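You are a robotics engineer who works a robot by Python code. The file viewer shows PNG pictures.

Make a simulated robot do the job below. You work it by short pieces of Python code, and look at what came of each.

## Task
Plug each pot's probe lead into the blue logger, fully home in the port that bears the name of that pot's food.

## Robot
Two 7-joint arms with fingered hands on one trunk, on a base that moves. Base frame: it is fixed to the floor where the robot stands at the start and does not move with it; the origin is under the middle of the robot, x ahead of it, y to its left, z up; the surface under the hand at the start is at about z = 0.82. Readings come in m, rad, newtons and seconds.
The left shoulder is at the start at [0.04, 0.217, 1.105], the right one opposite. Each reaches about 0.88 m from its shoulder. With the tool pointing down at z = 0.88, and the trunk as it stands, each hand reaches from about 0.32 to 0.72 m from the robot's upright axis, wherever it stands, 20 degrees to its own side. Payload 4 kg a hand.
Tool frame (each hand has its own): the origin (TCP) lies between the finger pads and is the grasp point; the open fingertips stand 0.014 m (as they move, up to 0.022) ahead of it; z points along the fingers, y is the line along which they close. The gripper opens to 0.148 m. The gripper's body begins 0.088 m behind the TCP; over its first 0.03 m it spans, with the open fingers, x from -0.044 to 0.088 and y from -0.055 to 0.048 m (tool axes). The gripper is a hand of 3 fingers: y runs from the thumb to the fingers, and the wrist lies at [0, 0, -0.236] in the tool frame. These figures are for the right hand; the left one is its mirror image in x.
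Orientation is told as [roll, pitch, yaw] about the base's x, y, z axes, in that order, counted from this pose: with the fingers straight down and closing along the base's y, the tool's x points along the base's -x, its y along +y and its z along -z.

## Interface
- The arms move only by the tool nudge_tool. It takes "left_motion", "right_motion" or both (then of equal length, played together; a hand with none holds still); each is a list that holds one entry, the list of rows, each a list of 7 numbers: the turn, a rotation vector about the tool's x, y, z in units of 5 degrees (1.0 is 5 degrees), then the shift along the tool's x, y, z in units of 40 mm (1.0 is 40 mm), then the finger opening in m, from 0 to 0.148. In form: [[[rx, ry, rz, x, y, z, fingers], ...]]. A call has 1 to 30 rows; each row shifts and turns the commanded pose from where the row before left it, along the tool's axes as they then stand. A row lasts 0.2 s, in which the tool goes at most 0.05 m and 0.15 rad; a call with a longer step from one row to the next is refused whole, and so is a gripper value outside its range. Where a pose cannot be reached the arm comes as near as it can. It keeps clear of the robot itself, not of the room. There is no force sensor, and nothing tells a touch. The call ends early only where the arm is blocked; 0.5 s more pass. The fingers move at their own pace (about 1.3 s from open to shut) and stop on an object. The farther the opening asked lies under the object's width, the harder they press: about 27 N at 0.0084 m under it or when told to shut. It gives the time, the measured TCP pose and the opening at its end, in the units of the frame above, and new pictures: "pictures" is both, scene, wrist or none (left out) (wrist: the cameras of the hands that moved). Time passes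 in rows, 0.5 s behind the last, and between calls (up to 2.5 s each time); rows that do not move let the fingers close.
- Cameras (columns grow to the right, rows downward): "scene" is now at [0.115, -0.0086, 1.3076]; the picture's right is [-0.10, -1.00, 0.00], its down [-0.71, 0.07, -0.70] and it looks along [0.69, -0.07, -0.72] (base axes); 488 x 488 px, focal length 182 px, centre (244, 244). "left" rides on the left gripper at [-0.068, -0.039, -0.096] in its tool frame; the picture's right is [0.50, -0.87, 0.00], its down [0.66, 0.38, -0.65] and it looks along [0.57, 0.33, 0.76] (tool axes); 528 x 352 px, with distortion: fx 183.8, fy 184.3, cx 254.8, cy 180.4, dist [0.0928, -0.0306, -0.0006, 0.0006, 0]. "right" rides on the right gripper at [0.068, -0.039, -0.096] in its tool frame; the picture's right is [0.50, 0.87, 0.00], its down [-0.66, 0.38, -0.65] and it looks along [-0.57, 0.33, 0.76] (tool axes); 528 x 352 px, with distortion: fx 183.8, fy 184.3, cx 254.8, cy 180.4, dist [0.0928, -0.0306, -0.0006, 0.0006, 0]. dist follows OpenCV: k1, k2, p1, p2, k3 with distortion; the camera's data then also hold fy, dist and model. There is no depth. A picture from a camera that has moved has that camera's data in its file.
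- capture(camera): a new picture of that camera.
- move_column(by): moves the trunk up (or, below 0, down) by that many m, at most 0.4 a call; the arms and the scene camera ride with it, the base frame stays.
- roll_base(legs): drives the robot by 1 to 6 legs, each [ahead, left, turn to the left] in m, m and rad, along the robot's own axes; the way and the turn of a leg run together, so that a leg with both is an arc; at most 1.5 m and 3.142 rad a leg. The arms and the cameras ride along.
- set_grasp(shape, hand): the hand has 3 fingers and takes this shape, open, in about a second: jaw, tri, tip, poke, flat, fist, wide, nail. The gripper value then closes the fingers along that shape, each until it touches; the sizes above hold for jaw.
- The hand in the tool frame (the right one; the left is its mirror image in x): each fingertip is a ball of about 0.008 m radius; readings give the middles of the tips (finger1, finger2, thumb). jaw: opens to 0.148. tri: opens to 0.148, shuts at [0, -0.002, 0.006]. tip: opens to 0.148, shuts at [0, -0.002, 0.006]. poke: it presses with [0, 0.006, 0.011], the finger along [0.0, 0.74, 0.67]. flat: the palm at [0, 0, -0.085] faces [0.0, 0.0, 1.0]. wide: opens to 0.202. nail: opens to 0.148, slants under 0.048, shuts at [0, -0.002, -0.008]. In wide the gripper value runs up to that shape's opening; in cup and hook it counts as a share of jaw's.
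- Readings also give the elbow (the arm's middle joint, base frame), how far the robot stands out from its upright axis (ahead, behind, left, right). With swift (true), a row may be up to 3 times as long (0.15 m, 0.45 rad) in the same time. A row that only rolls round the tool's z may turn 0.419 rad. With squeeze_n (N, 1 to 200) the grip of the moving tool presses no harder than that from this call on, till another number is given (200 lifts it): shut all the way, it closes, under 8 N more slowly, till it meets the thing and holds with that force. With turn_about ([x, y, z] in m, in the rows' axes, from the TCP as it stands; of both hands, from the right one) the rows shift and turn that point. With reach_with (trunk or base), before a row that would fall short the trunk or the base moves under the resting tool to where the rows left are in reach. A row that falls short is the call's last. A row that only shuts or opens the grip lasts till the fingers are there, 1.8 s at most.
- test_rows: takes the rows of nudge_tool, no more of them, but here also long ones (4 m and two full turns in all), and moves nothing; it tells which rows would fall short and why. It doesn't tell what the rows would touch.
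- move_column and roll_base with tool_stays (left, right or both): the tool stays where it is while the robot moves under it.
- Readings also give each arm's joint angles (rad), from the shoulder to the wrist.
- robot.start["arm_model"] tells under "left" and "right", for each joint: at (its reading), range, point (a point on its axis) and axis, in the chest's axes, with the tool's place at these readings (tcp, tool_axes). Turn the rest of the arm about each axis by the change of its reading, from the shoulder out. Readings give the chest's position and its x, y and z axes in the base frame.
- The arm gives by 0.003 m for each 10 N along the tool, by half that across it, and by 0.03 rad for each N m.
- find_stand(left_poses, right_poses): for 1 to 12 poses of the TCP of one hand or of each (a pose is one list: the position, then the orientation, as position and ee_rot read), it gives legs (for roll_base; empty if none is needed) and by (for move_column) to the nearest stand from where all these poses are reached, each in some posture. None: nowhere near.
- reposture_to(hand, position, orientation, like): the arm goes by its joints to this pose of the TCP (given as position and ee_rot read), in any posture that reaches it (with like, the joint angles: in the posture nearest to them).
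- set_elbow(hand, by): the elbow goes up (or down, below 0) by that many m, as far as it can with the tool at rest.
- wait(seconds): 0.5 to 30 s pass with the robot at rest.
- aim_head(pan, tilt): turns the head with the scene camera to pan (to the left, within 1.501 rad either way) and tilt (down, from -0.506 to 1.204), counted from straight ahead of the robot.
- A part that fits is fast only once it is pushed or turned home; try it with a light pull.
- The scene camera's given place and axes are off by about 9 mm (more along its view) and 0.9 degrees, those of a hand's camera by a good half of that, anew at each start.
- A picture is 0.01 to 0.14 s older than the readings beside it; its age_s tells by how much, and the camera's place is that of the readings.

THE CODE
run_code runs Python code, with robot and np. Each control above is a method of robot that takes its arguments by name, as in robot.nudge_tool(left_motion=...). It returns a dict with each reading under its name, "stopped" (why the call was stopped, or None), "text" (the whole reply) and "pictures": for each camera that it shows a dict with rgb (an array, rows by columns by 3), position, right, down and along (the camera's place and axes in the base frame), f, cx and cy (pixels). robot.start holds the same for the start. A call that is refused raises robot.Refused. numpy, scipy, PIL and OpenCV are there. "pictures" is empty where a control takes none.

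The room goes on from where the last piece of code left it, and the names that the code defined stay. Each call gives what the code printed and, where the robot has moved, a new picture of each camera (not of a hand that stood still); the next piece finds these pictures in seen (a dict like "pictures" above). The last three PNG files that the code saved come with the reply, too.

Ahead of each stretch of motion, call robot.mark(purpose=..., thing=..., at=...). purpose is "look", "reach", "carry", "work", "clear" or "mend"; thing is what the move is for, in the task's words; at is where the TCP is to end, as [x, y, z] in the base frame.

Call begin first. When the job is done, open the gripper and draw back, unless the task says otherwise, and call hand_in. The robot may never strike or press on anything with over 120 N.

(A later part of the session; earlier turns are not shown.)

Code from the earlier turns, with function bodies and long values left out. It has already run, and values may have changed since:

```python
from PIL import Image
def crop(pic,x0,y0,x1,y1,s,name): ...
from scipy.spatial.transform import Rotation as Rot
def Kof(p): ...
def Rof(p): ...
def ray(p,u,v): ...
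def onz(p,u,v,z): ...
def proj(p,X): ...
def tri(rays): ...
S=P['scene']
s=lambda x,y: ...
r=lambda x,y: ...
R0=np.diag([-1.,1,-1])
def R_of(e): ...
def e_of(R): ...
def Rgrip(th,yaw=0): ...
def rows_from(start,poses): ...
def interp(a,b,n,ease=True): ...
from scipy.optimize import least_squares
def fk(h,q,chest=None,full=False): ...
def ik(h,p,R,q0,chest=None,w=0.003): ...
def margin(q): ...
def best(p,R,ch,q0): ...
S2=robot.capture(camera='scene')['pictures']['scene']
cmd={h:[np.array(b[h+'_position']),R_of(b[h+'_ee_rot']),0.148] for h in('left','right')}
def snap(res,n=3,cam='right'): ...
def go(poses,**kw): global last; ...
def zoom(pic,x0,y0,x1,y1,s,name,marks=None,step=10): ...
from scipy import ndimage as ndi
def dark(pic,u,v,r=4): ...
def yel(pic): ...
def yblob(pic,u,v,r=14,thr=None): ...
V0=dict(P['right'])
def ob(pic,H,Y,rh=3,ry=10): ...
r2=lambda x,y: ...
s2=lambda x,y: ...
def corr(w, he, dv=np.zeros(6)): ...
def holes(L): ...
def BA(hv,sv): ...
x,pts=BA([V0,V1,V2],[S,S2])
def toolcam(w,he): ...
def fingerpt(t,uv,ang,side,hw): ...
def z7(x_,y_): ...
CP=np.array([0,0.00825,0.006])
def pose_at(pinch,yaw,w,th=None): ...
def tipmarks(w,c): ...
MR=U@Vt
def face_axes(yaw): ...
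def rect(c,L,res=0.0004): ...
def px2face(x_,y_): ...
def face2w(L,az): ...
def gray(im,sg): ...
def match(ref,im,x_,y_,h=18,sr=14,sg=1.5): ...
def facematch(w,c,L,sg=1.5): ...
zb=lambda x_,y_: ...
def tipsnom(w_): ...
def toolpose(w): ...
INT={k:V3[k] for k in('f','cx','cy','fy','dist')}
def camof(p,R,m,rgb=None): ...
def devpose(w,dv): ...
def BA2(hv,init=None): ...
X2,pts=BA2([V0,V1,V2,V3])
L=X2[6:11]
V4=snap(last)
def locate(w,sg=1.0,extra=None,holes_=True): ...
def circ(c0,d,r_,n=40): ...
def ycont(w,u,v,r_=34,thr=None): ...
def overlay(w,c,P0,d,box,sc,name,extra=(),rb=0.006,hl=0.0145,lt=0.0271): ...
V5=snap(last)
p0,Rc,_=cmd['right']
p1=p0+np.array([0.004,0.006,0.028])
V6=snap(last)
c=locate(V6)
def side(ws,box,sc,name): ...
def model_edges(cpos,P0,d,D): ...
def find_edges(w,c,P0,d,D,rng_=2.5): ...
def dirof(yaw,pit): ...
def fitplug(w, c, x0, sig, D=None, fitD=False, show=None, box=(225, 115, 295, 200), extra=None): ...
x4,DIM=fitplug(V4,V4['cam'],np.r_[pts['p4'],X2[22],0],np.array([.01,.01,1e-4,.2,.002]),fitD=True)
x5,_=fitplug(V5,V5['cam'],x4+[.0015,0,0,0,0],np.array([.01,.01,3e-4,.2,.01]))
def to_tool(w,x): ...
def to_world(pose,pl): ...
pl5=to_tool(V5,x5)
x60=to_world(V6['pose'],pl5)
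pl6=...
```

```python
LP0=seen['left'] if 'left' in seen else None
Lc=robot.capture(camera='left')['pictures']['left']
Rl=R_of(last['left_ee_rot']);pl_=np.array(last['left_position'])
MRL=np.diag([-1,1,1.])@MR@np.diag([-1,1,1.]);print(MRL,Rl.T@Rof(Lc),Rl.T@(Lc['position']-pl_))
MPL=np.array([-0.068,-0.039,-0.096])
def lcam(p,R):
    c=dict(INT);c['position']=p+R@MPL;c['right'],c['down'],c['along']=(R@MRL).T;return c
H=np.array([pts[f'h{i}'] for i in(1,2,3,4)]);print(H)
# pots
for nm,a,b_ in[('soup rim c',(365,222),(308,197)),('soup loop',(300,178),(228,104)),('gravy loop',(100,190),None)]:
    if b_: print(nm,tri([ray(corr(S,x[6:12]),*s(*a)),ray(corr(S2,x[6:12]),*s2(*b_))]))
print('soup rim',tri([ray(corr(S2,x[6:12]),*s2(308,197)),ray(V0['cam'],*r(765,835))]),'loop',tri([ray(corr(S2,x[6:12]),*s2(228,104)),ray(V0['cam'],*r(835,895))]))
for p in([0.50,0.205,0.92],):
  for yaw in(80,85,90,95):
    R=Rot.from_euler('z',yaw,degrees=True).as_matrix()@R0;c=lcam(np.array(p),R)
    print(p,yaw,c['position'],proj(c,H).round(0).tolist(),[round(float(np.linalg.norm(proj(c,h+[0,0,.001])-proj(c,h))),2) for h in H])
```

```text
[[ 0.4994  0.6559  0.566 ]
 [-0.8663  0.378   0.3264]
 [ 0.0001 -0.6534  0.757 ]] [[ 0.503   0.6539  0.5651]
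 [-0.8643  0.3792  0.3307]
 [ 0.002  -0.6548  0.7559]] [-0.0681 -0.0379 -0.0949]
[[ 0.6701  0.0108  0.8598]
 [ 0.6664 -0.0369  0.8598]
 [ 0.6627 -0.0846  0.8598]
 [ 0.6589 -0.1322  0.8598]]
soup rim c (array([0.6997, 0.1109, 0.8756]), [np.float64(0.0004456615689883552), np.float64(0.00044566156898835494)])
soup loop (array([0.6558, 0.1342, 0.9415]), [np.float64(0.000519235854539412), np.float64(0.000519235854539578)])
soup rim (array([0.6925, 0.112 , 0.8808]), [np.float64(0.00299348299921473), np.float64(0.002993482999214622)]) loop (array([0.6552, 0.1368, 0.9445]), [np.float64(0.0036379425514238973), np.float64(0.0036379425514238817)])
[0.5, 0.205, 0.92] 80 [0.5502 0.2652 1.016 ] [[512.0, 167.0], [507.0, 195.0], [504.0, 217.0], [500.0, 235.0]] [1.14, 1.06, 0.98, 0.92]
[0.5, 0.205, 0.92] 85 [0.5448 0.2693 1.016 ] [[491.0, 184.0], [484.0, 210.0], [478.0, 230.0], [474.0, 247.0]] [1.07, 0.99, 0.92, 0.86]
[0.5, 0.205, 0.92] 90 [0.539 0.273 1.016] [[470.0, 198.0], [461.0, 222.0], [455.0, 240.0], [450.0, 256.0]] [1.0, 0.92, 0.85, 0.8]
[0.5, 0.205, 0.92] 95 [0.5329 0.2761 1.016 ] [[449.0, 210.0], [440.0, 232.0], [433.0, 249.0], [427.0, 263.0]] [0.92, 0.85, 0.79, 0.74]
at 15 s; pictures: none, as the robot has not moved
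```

```python
LT=0.0275
def align(pose,pl,H,gap,frac=1.0):
    p,R=pose;n=face_axes(L[3])[0];d=R@pl[1];ax=np.cross(d,n)
    Rn=Rot.from_rotvec(ax/np.linalg.norm(ax)*np.arcsin(np.linalg.norm(ax))*frac).as_matrix()@R
    return H-n*gap-Rn@(pl[0]+pl[1]*LT),Rn
def tocmd(w,tp,g):
    dp=w['pose'][0]-w['cmd'][0];dR=w['pose'][1]@w['cmd'][1].T
    return [tp[0]-dp,dR.T@tp[1],g]
tgt=tocmd(V6,align(V6['pose'],pl6,pts['h3'],0.010),0.011);print(tgt)
n_=13
lt=[np.array([0.50,0.205,0.92]),Rot.from_euler('z',86,degrees=True).as_matrix()@R0,0.02]
lposes=interp(cmd['left'],lt,n_)
rposes=interp(cmd['right'],tgt,n_)
lrows=rows_from(cmd['left'],lposes)
print(np.abs(np.array(lrows))[:,:3].max()*5)
tr=robot.test_rows(left_motion=[lrows],right_motion=[rows_from(cmd['right'],rposes)])['text'];print(tr)
if 'short' not in tr:
    robot.mark(purpose='carry',thing="soup pot's probe lead plug to the SOUP port",at=[float(a) for a in tgt[0]])
    go(rposes,left_motion=[lrows]);cmd['left']=lt
    V7=snap(last);c=locate(V7);W7=snap(last,n=5,cam='left')
    x70=to_world(V7['pose'],pl6);x7,_=fitplug(V7,c,x70,np.array([.002,.0004,.002,.03,.1]))
    side([V7],(205,100,295,200),10,'a.png');zoom(W7,410,150,528,290,8,'b.png')
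```

```text
[array([ 0.6196, -0.0791,  0.8718]), array([[-0.0439, -0.7127,  0.7001],
       [-0.999 ,  0.032 , -0.0301],
       [-0.0009, -0.7008, -0.7134]]), 0.011]
8.24843009845217
every row is in reach
left fingertips at the last pose, as now bent (base frame): [[0.463, 0.279, 0.915], [0.453, 0.137, 0.915], [0.581, 0.199, 0.915]]
right fingertips at the last pose, as now bent (base frame): [[0.617, -0.092, 0.863], [0.619, -0.068, 0.864], [0.632, -0.081, 0.878]]
stopped None p [ 0.6179 -0.0788  0.8727] err mm [-1.7  0.3  0.9] rot err deg [-0.1   0.2  -0.22]
w 0.01 tips [[0.0121, 0.0073, 0.0061], [-0.0111, 0.0056, 0.0068], [0.0007, -0.0141, 0.0063]] q [1.899, 0.358, -1.726, 1.557, -2.471, 1.553, 0.878] chest [-0.0557, 0.0008, 0.9329]
12 rms px 0.21 dv [-0.3 -0.8 -0.4 -0.3  0.5  0.1] true-cmd [-1.1 -0.6 -0.2] [-0.16  0.24 -0.24]
n 24 rms 0.12 P [ 0.6261 -0.0802  0.8582] yaw,pitch [-4.4   1.78]
at 19 s; pictures: scene, right, left, t.png, a.png, b.png
```

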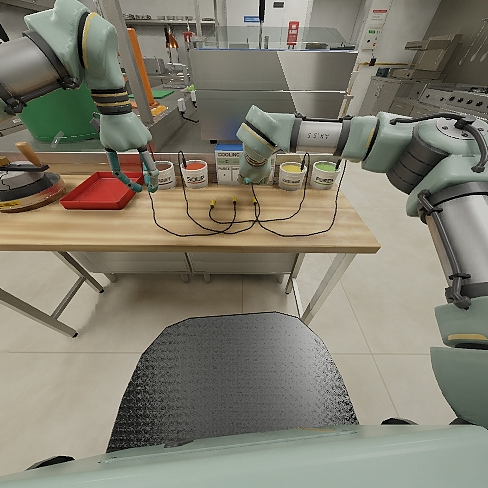

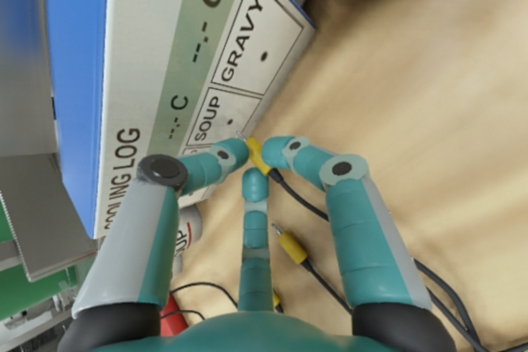

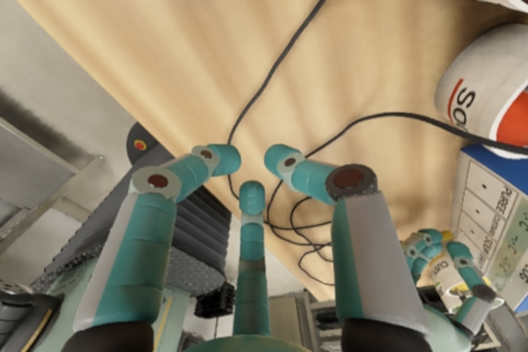

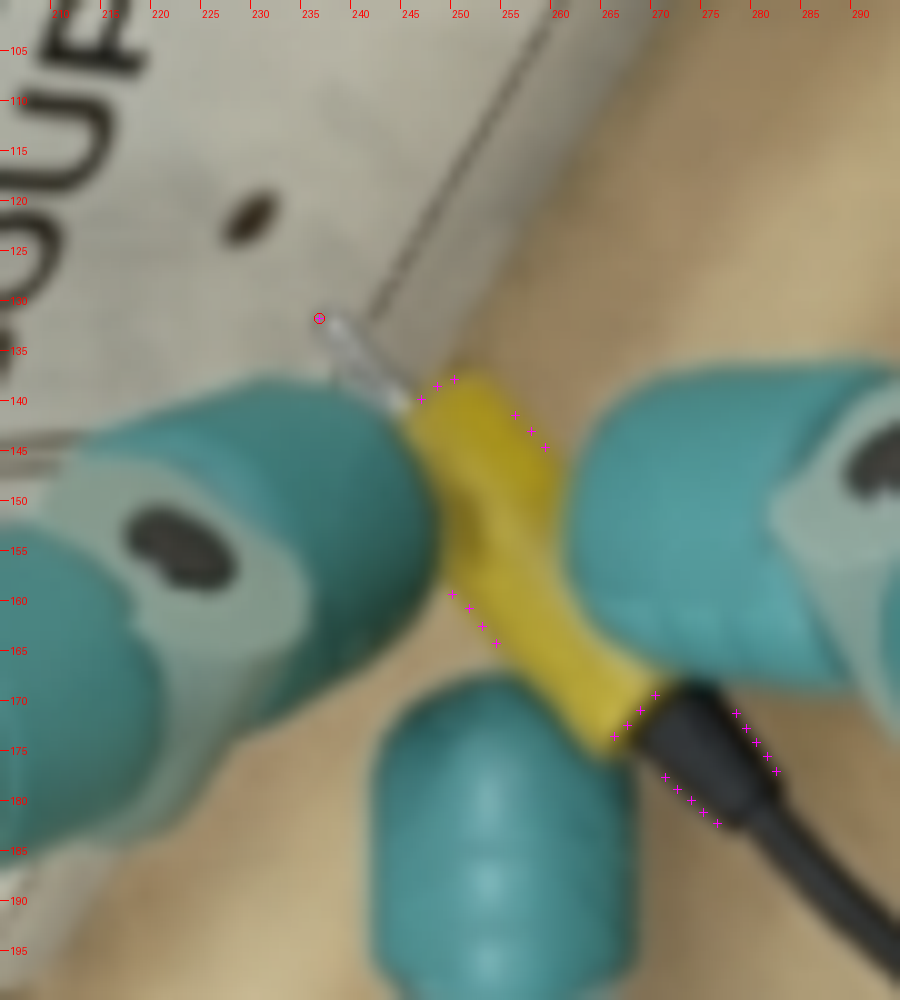

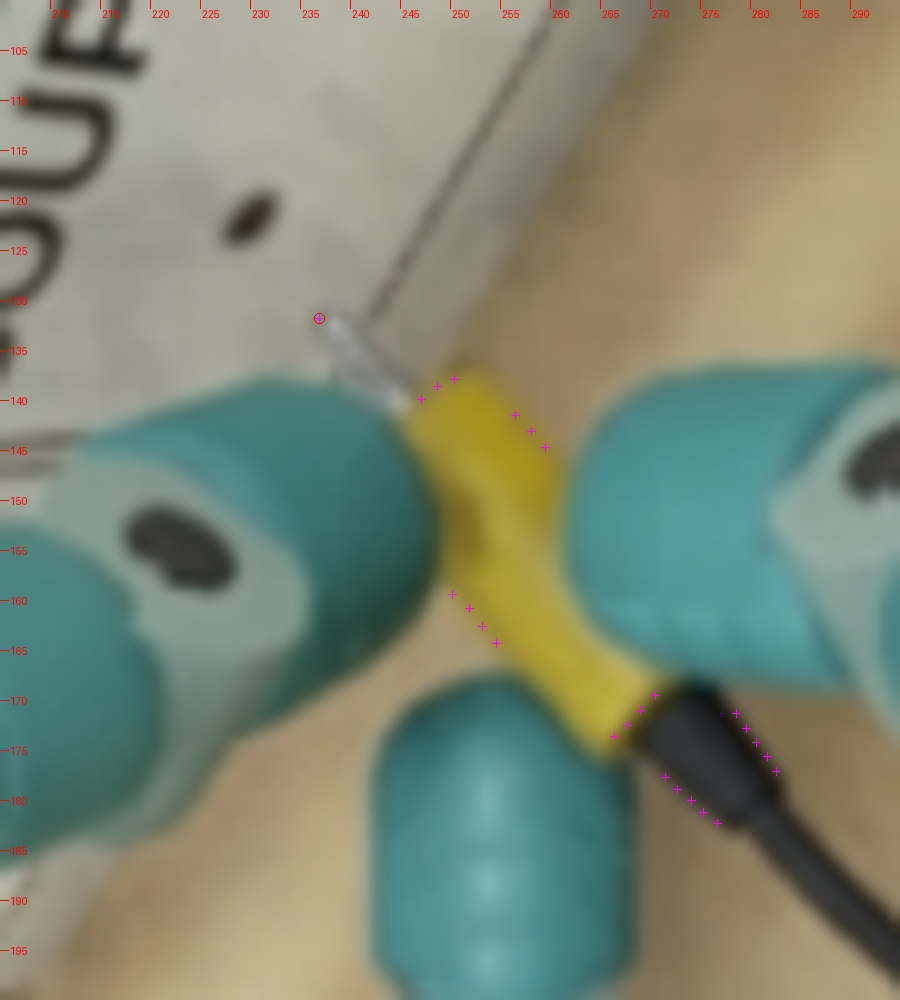

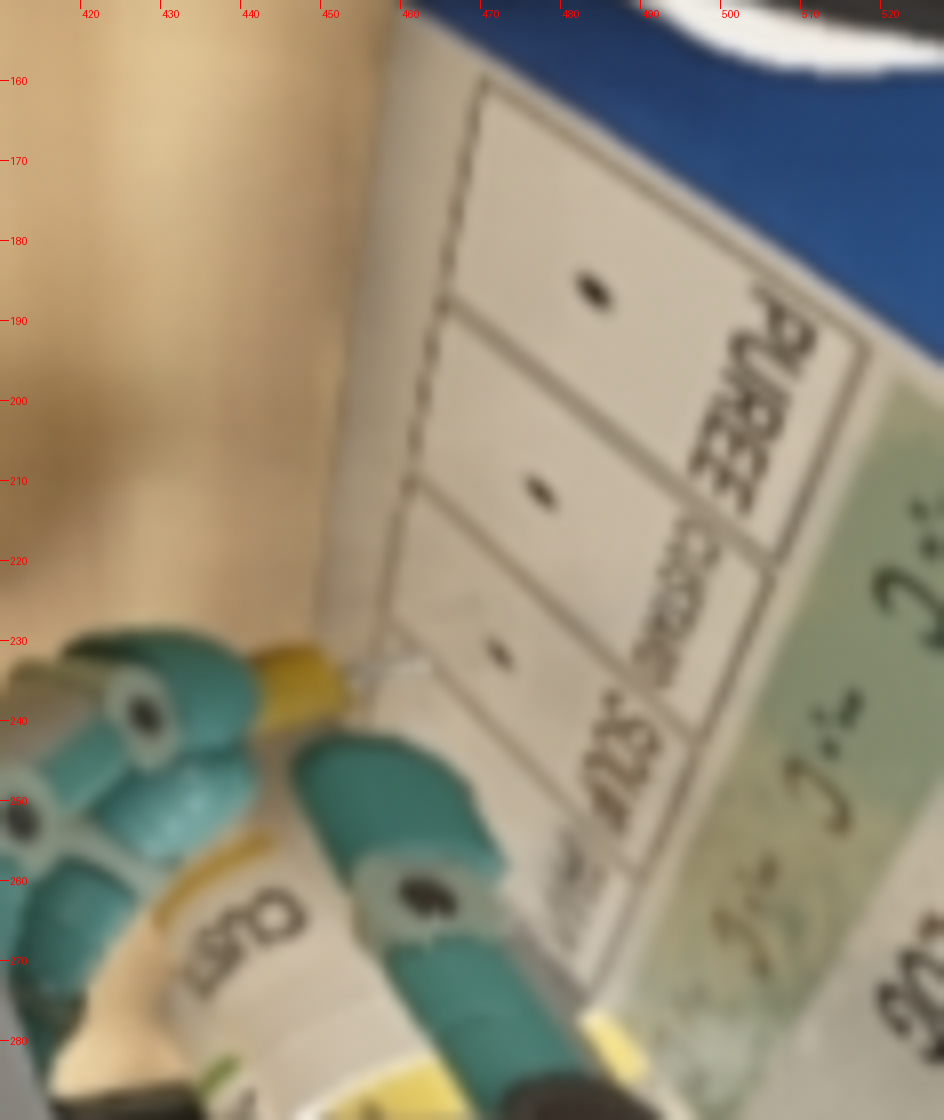

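```python
def locate_left(w,hs,sg=2.5):
    base=lcam(w['p'],w['R']);dv=np.zeros(6)
    o0={k:dark(w,*u,3) for k,u in hs.items()};o=dict(o0)
    for it in range(3):
        def f(dv):
            c=corr(base,np.zeros(6),dv)
            return np.r_[dv[:3]/0.004,dv[3:]/0.01,(proj(c,np.array([pts[k] for k in o]))-np.array(list(o.values()))).ravel()/0.3]
        s_=least_squares(f,dv,x_scale=1e-3,loss='soft_l1');dv=s_.x
        c=corr(base,np.zeros(6),dv);c['rgb']=w['rgb']
        if it<2: o={**o0,**facematch(w,c,L,sg)}
    print(list(o),(s_.fun[6:].reshape(-1,2)*.3).round(2).tolist(),dv*1e3);w['cam']=c;return c
cl=locate_left(W7,{'h1':(483.7,186),'h2':(477,211),'h3':(472,231.5)})
Image.fromarray(np.vstack([rect(cl,L),rect(V7['cam'],L)])).save('b.png')
print('h3 right obs',dark(V7,229.5,121.5,5),'pred',proj(V7['cam'],pts['h3']),'h4',dark(V7,264,56,6),proj(V7['cam'],pts['h4']))
d7=dirof(*x7[3:])
overlay(W7,cl,x7[:3],d7,(430,215,485,255),20,'a.png',extra=[pts['h3']],rb=.0062,hl=.0141,lt=LT)
```

```text
['h1', 'h2', 'h3', 'f5', 'f6', 'f10', 'f11', 'f12', 'f17'] [[-0.03, -0.02], [0.04, -0.07], [0.1, -0.18], [0.01, 0.07], [-0.08, -0.58], [-0.03, 0.04], [0.09, 0.3], [0.02, 0.06], [-0.12, 0.14]] [ 0.4166 -0.009   0.086  -2.8525 -7.4648 -1.1418]
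h3 right obs [229.551  121.5634] pred [[229.6446 121.4802]] h4 [263.6266  56.074 ] [[263.3132  56.2935]]
at 19 s; pictures: b.png, a.png
```

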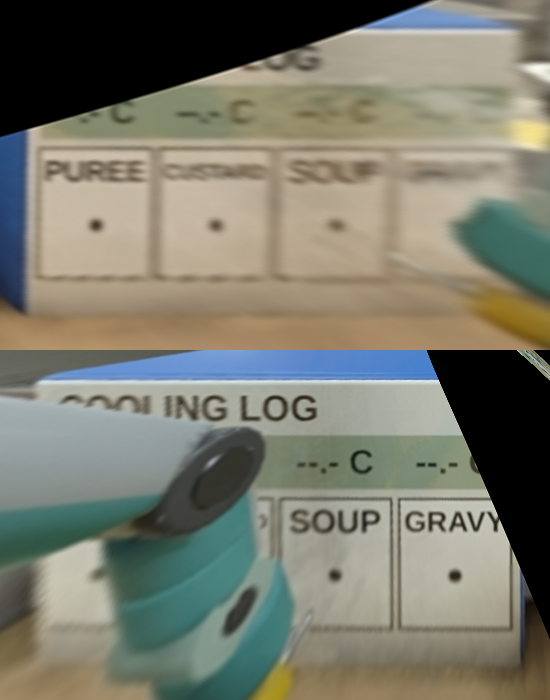

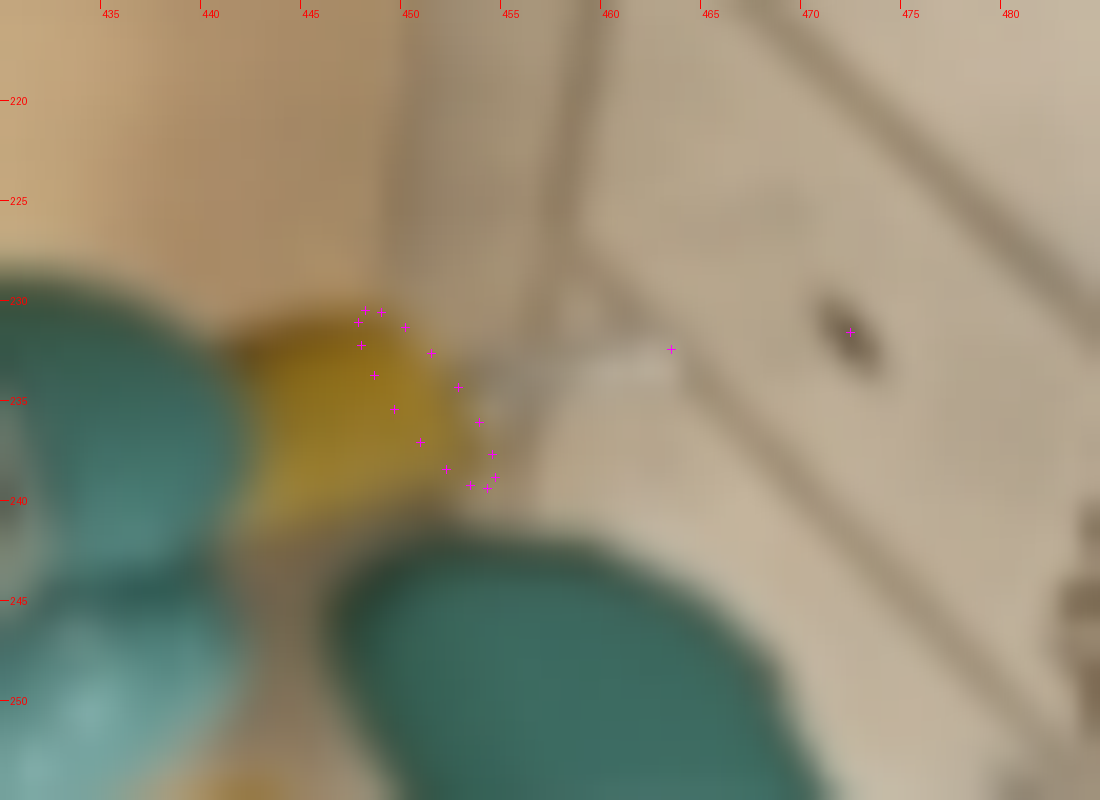

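```python
def fit2(V,W,x0,sig=np.array([.003,.002,.003,.1,.1]),pinL=None,pinR=None):
    x_=np.array(x0,float);cs=[(V,V['cam'],0.3),(W,W['cam'],0.5)]
    for it in range(3):
        Es=[]
        for w,c,sg in cs:
            E=find_edges(w,c,x_[:3],dirof(*x_[3:5]),DIM,3 if it==0 else 2)
            if w is W:
                K=model_edges(c['position'],x_[:3],dirof(*x_[3:5]),DIM)[2];E=[e for e in E if K[e[0]]==0 and e[0]<38]
            Es.append(([e[0] for e in E],np.array([e[1] for e in E]).reshape(-1,2),np.array([e[2] for e in E]).reshape(-1,2)))
        def f(z):
            d=dirof(*z[3:5]);r_=[(z-x0)/sig]
            for (w,c,sg),(I,Q,NN) in zip(cs,Es):
                if len(I): X,_,_=model_edges(c['position'],z[:3],d,DIM);r_.append(((proj(c,X[I])-Q)*NN).sum(1)/sg)
            for pp,c in((pinL,W['cam']),(pinR,V['cam'])):
                if pp is not None:
                    a,b_=proj(c,np.array([z[:3]+d*.016,z[:3]+d*LT]));t=(b_-a)/np.linalg.norm(b_-a)
                    r_.append([((np.array(q)-.5-a)@[t[1],-t[0]])/0.3 for q in pp])
            return np.concatenate(r_)
        s_=least_squares(f,x_,x_scale=1e-3,loss='soft_l1');x_=s_.x
    d=dirof(*x_[3:5])
    for (w,c,sg),(I,Q,NN) in zip(cs,Es): w['mk']=[tuple(a+.5) for a in Q]+[(*(a+.5),0.5) for a in proj(c,np.array([x_[:3]+d*LT,x_[:3]+d*.02]))]
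    print('n',[len(e[0]) for e in Es],'rms',s_.fun[5:].std().round(2),'P',x_[:3],'yaw,pitch',np.degrees(x_[3:]).round(1));return x_
def rel(x_,H):
    A=np.array(face_axes(L[3]));d=dirof(*x_[3:5])
    print('tip (in,left,up) mm',(A@(x_[:3]+d*LT-H)*1e3).round(1),' body front',(A@(x_[:3]+d*0.0141-H)*1e3).round(1),'yaw err',np.degrees(x_[3]-L[3]).round(1),'pitch',np.degrees(x_[4]).round(1))
x7=fit2(V7,W7,x7,pinL=[(455,234.3),(461.5,233.3)]);rel(x7,pts['h3']);pl7=to_tool(V7,x7);print(pl7)
tgt=tocmd(V7,align(V7['pose'],pl7,pts['h3'],0.002,0.5),0.011)
robot.mark(purpose='carry',thing="soup pot's probe lead plug to the SOUP port",at=[float(a) for a in tgt[0]])
go(interp(cmd['right'],tgt,3))
def look(pl,h):
    V=snap(last);locate(V);W=snap(last,n=4,cam='left');W['cam']=dict(cl);W['cam']['rgb']=W['rgb']
    print('left drift',(dark(W,483.7,186,3)-proj(cl,pts['h1'])[0]).round(2),(dark(W,477,211,3)-proj(cl,pts['h2'])[0]).round(2))
    x_=fit2(V,W,to_world(V['pose'],pl));rel(x_,pts[h]);show(V,W,h);return V,W,x_
def show(V,W,h):
    u,v_=proj(cl,pts[h])[0].astype(int)
    zoom(V,210,105,290,190,9,'/tmp/t1.png',V['mk'],step=5);zoom(W,u-45,v_-22,u+15,v_+29,15,'/tmp/t2.png',W['mk'],step=5)
    a,b_=np.array(Image.open('/tmp/t1.png')),np.array(Image.open('/tmp/t2.png'))
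    import os;os.remove('/tmp/t1.png');os.remove('/tmp/t2.png')
    Image.fromarray(np.hstack([a,b_])).save('a.png')
V8,W8,x8=look(pl7,'h3')
```

```text
n [24, 8] rms 0.77 P [ 0.6259 -0.0804  0.8585] yaw,pitch [-4.3  1.7]
tip (in,left,up) mm [-9.5  1.4 -0.4]  body front [-22.9   1.4  -0.8] yaw err 0.1 pitch 1.7
(array([0.0003, 0.0038, 0.0144]), array([ 0.0276, -0.7363,  0.676 ]))
stopped None p [ 0.6257 -0.0821  0.8739] err mm [-1.5 -1.1  1.2] rot err deg [-0.2  -0.07 -0.04]
w 0.0112 tips [[0.0108, 0.0068, 0.0055], [-0.0118, 0.007, 0.0054], [0.0007, -0.0141, 0.0063]] q [1.895, 0.351, -1.721, 1.515, -2.45, 1.543, 0.845] chest [-0.0557, 0.0008, 0.9329]
11 rms px 0.12 dv [-0.5 -0.3 -0.2  0.2  0.2  0. ] true-cmd [-1.5 -1.   0.1] [-0.2  -0.04 -0.09]
left drift [-0.06 -0.04] [-0.1   0.03]
n [23, 8] rms 0.46 P [ 0.6327 -0.0814  0.8601] yaw,pitch [-0.8  2. ]
tip (in,left,up) mm [-2.7  2.6  1.3]  body front [-16.1   1.8   0.8] yaw err 3.7 pitch 2.0
at 21 s; pictures: scene, right, a.png
```

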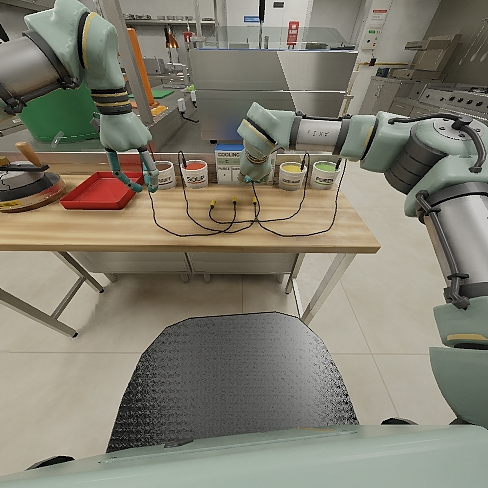

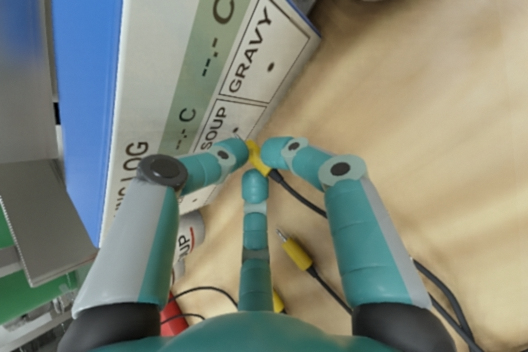

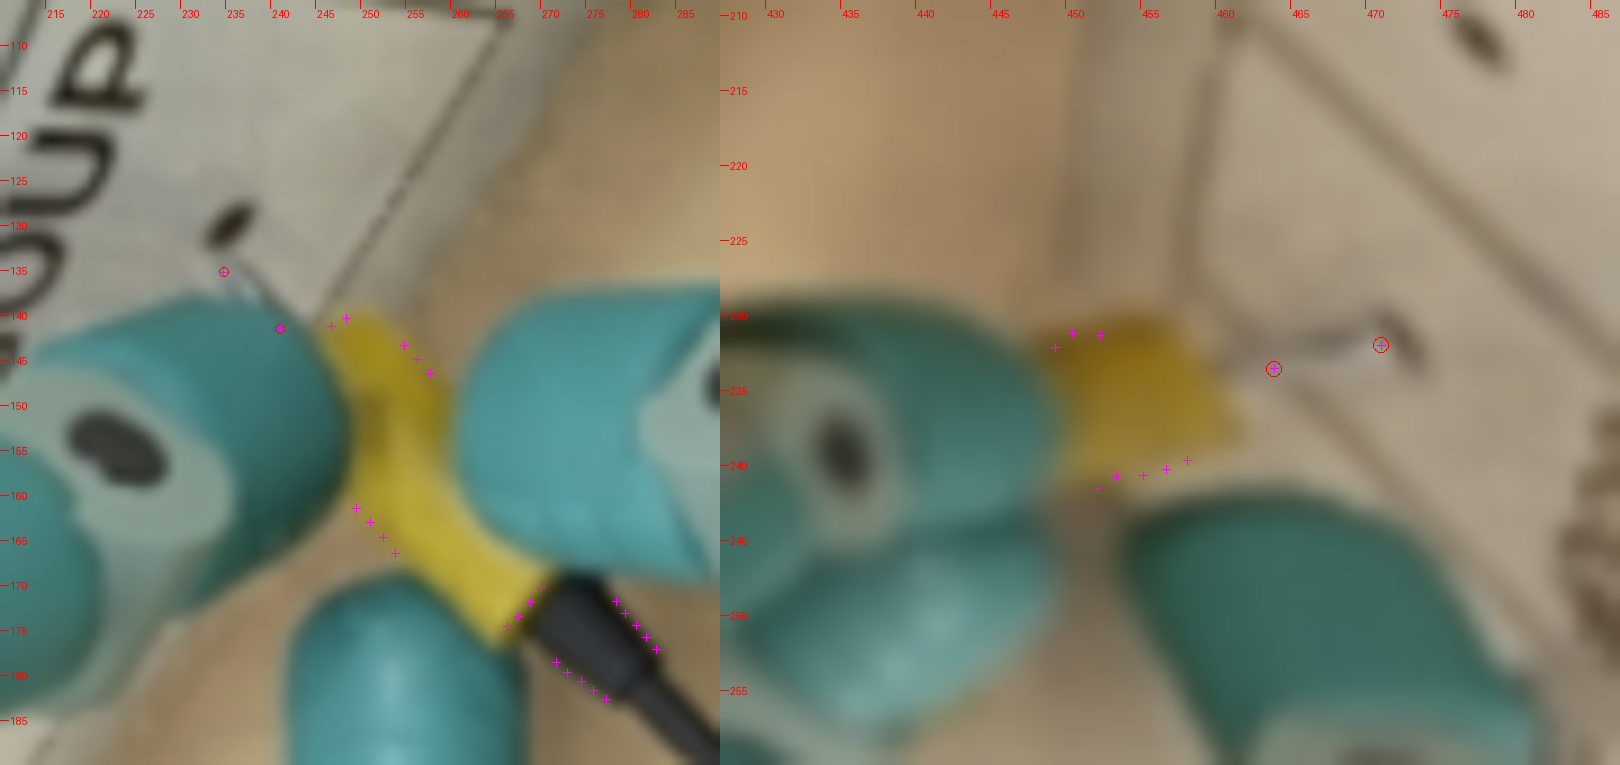

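```python
for V,W,x_ in((V7,W7,x7),(V8,W8,x8)):
    tw=V['pose'][0]+tipsnom(0.011)@V['pose'][1].T;d=dirof(*x_[3:]);lf=np.cross([0,0,1],d);lf/=np.linalg.norm(lf);up=np.cross(d,lf)
    print('tips in plug frame (fwd,left,up) mm',((tw-x_[:3])@np.array([d,lf,up]).T*1e3).round(1).tolist())
mk=[]
for t_ in tw:
    v_=cl['position']-t_;mk+=[tuple(a+.5) for a in proj(cl,circ(t_,v_/np.linalg.norm(v_),0.008,16))]
zoom(W8,405,215,490,290,13,'a.png',mk,step=5)
mk=[]
for t_ in tw:
    v_=V8['cam']['position']-t_;mk+=[tuple(a+.5) for a in proj(V8['cam'],circ(t_,v_/np.linalg.norm(v_),0.008,16))]
zoom(V8,210,115,300,205,11,'b.png',mk,step=5)
```

```text
tips in plug frame (fwd,left,up) mm [[-7.5, -11.6, 4.2], [-8.2, 11.8, 4.2], [7.1, 0.5, 17.9]]
tips in plug frame (fwd,left,up) mm [[-7.9, -12.4, 4.0], [-7.1, 11.0, 4.0], [7.6, -1.2, 17.5]]
at 21 s; pictures: a.png, b.png
```

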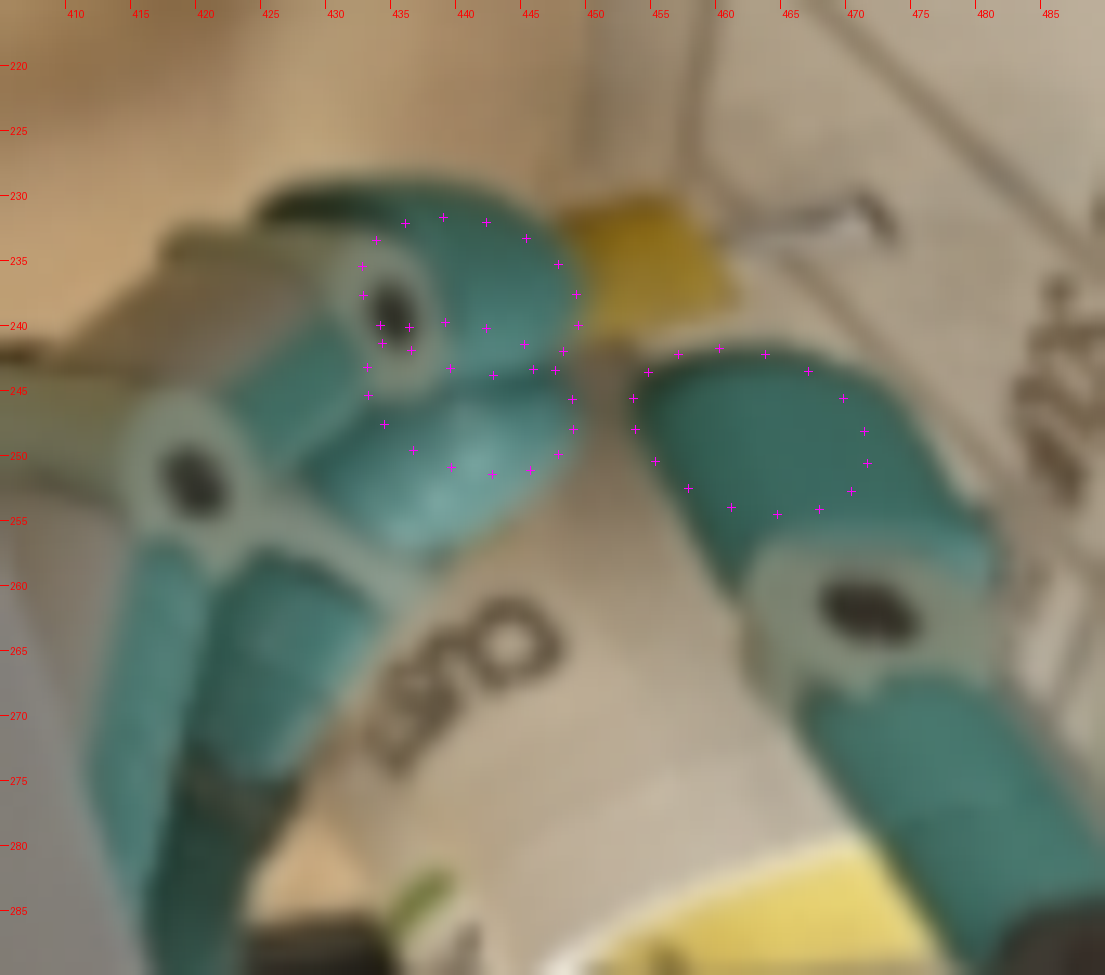

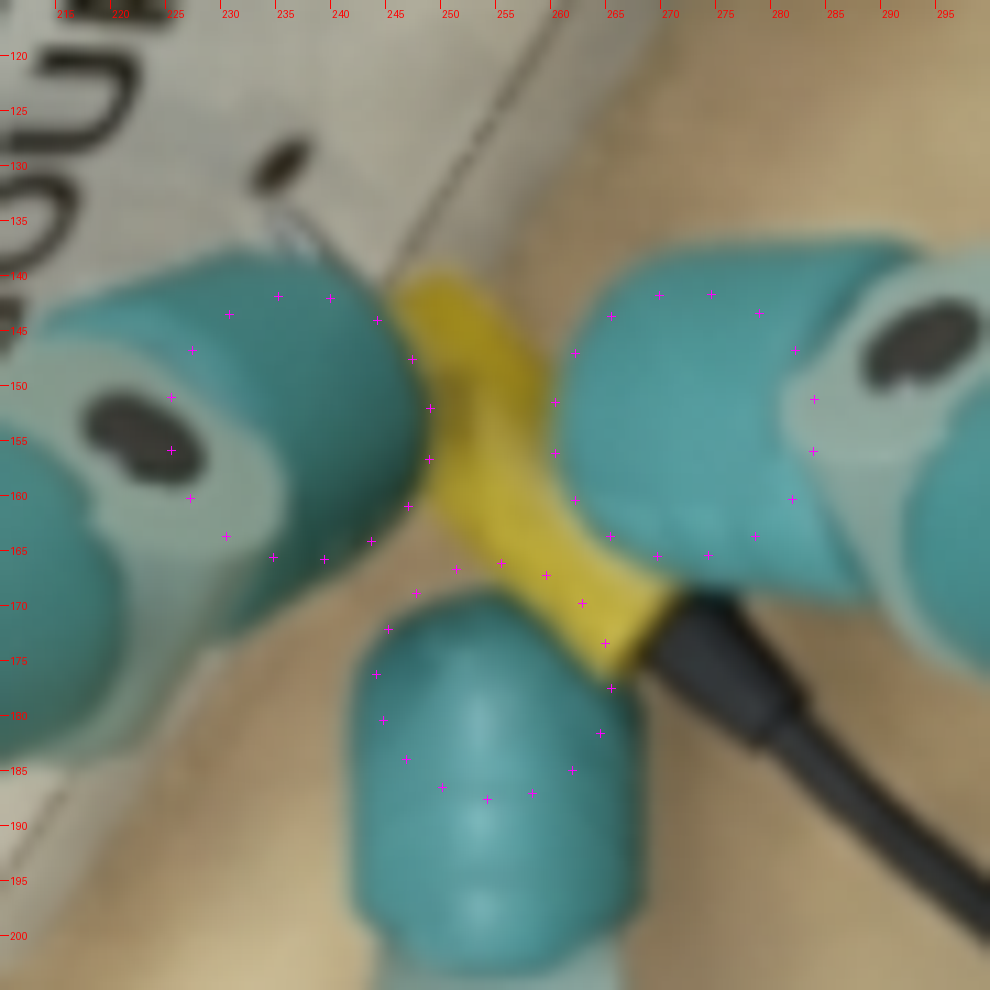

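```python
pl8=to_tool(V8,x8)
V9,W9,x9=look(pl8,'h3')
print(robot.capture(camera='right')['text'][:600])
```

```text
11 rms px 0.12 dv [-0.5 -0.3 -0.2  0.2  0.2  0. ] true-cmd [-1.5 -1.   0.1] [-0.2  -0.04 -0.09]
left drift [-0.05 -0.03] [-0.11  0.03]
n [23, 8] rms 0.51 P [ 0.6328 -0.0813  0.86  ] yaw,pitch [-1.3  2.7]
tip (in,left,up) mm [-2.6  2.4  1.5]  body front [-16.    1.7   0.9] yaw err 3.2 pitch 2.7
taken
at 21 s; pictures: a.png
```

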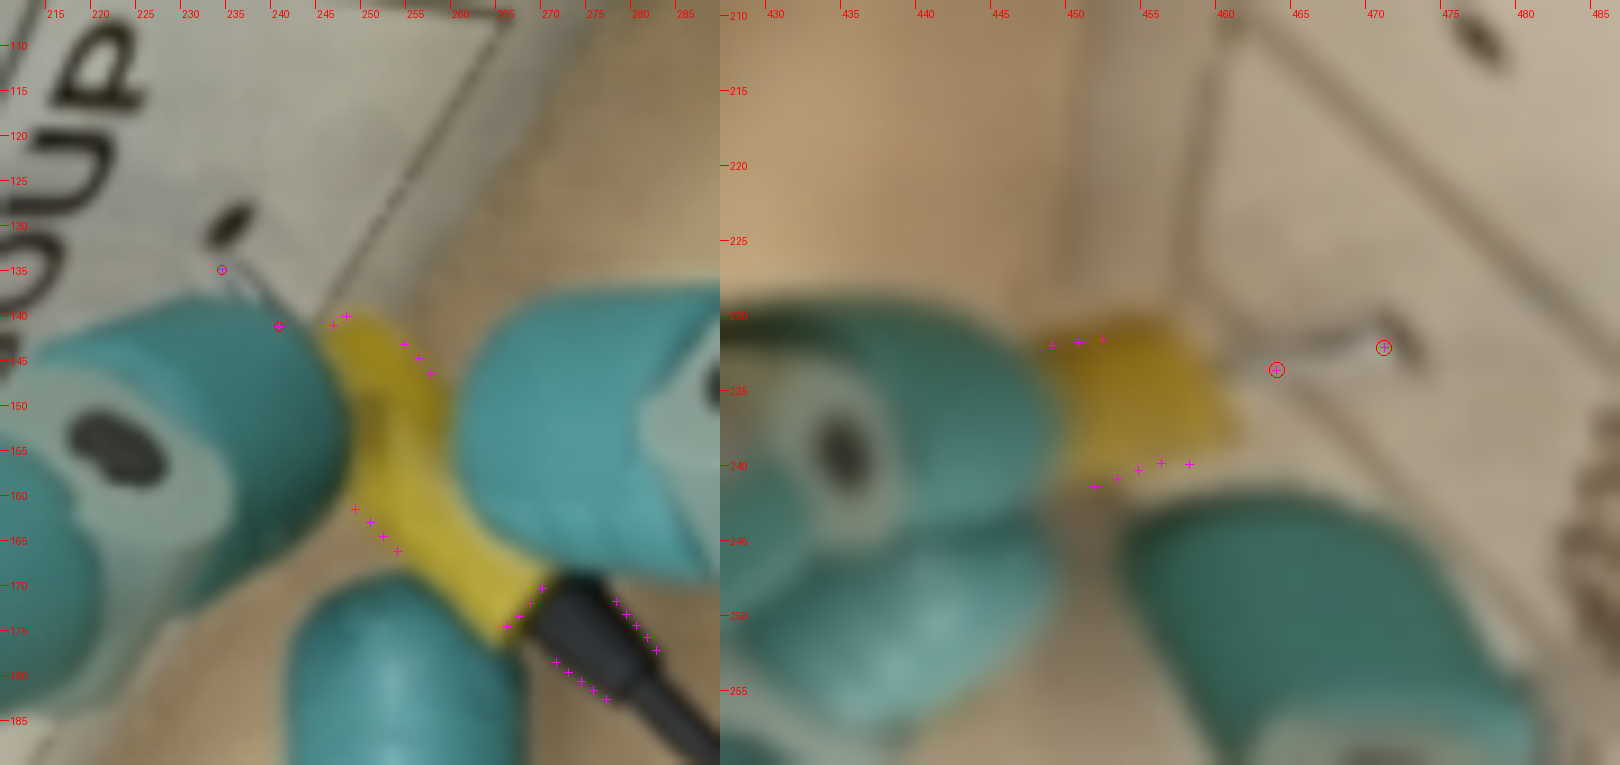

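```python
xm=(x8+x9)/2;pl9=to_tool(V9,xm)
a1=tocmd(V9,align(V9['pose'],pl9,pts['h3'],0.0022,0.7),0.011)
a2=tocmd(V9,align(V9['pose'],pl9,pts['h3'],-0.005,0.7),0.011)
robot.mark(purpose='work',thing="soup pot's probe lead plug into the SOUP port",at=[float(a) for a in a2[0]])
go(interp(cmd['right'],a1,2,False)+interp(a1,a2,4))
V10,W10,x10=look(pl9,'h3')
```

```text
stopped None p [ 0.6329 -0.084   0.8734] err mm [-2.1 -1.3  1.1] rot err deg [-0.22 -0.07 -0.14]
w 0.0104 tips [[0.0102, 0.0076, 0.0054], [-0.0104, 0.0053, 0.0049], [0.0007, -0.0141, 0.0063]] q [1.897, 0.321, -1.724, 1.44, -2.423, 1.562, 0.822] chest [-0.0556, 0.0008, 0.9329]
8 rms px 0.13 dv [-0.4 -0.8 -0.2  0.   0.1 -0.2] true-cmd [-1.7 -1.5  0.4] [-0.2  -0.09 -0.12]
left drift [-0.05  0.01] [-0.1   0.11]
numpy/_core/_methods.py:222: RuntimeWarning: Degrees of freedom <= 0 for slice
  ret = _var(a, axis=axis, dtype=dtype, out=out, ddof=ddof,
numpy/_core/_methods.py:180: RuntimeWarning: invalid value encountered in divide
  arrmean = um.true_divide(arrmean, div, out=arrmean,
numpy/_core/_methods.py:214: RuntimeWarning: invalid value encountered in scalar divide
  ret = ret.dtype.type(ret / rcount)
n [0, 0] rms nan P [ 0.6399 -0.0839  0.8597] yaw,pitch [-3.5  0.8]
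tip (in,left,up) mm [ 4.8 -0.6  0.3]  body front [-8.6 -0.8  0.1] yaw err 1.0 pitch 0.8
at 22 s; pictures: scene, right, a.png
```

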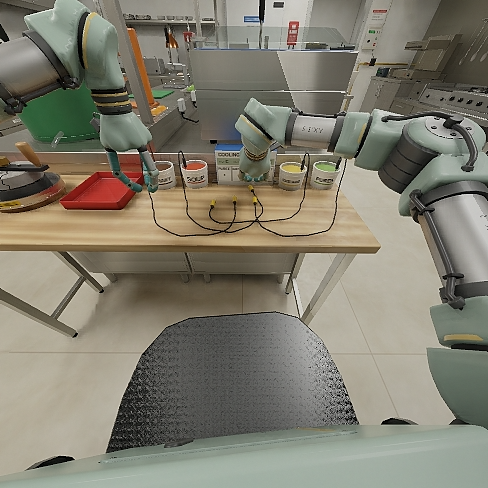

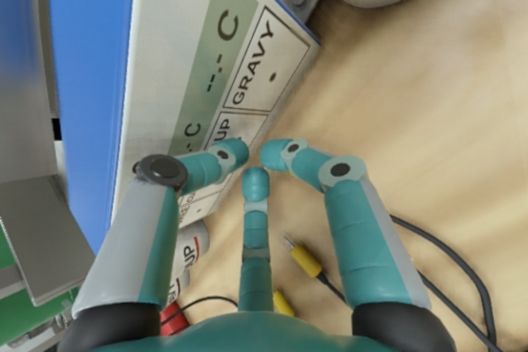

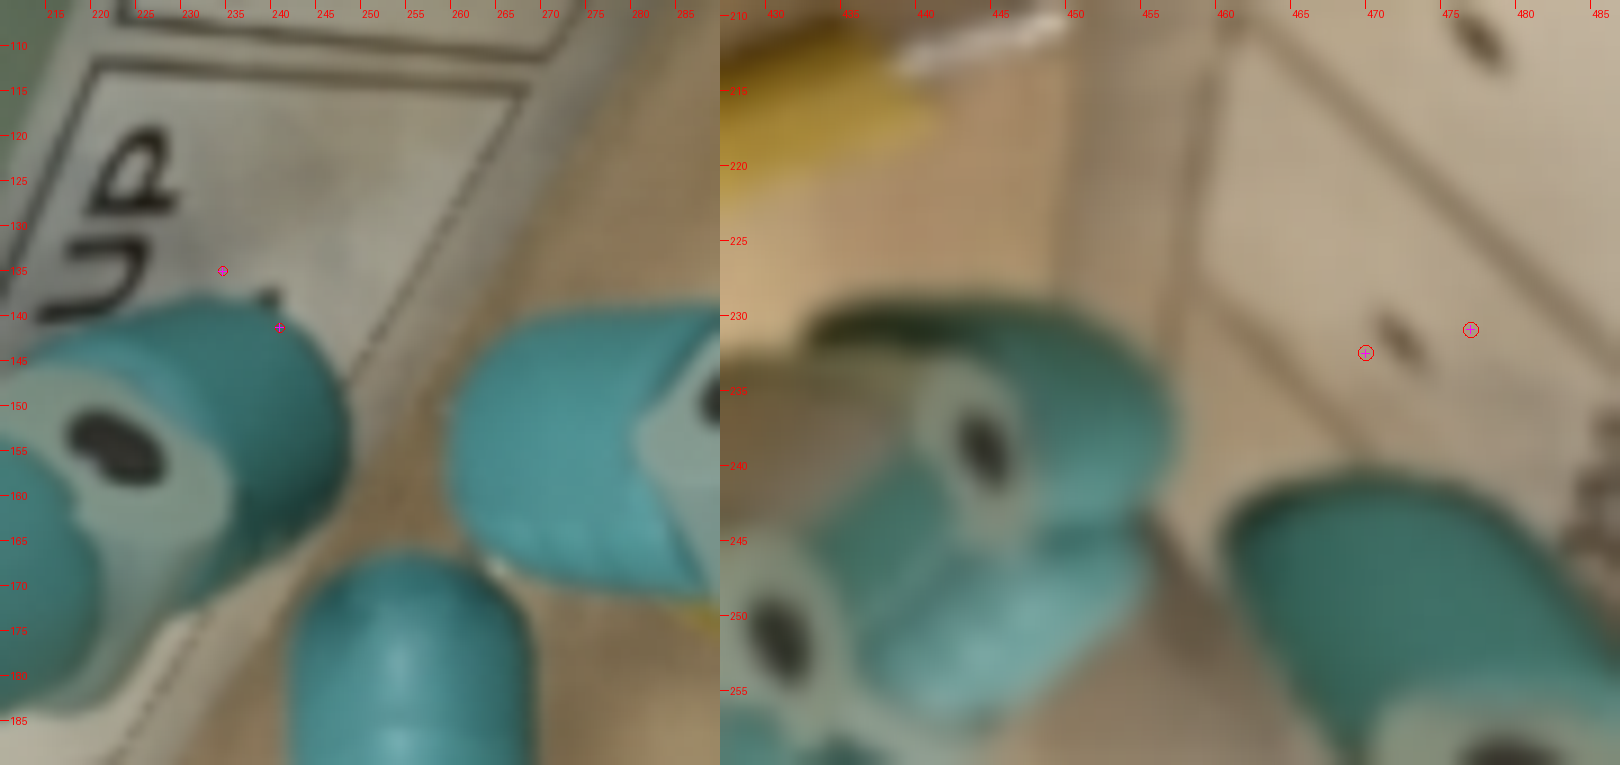

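```python
zoom(W10,385,185,485,275,11,'a.png',step=5)
Sx=robot.capture(camera='scene')['pictures']['scene']
zoom(Sx,180,150,320,250,8,'b.png')
zoom(V10,220,130,400,330,5,'c.png')
```

```text
at 22 s; pictures: a.png, b.png, c.png
```

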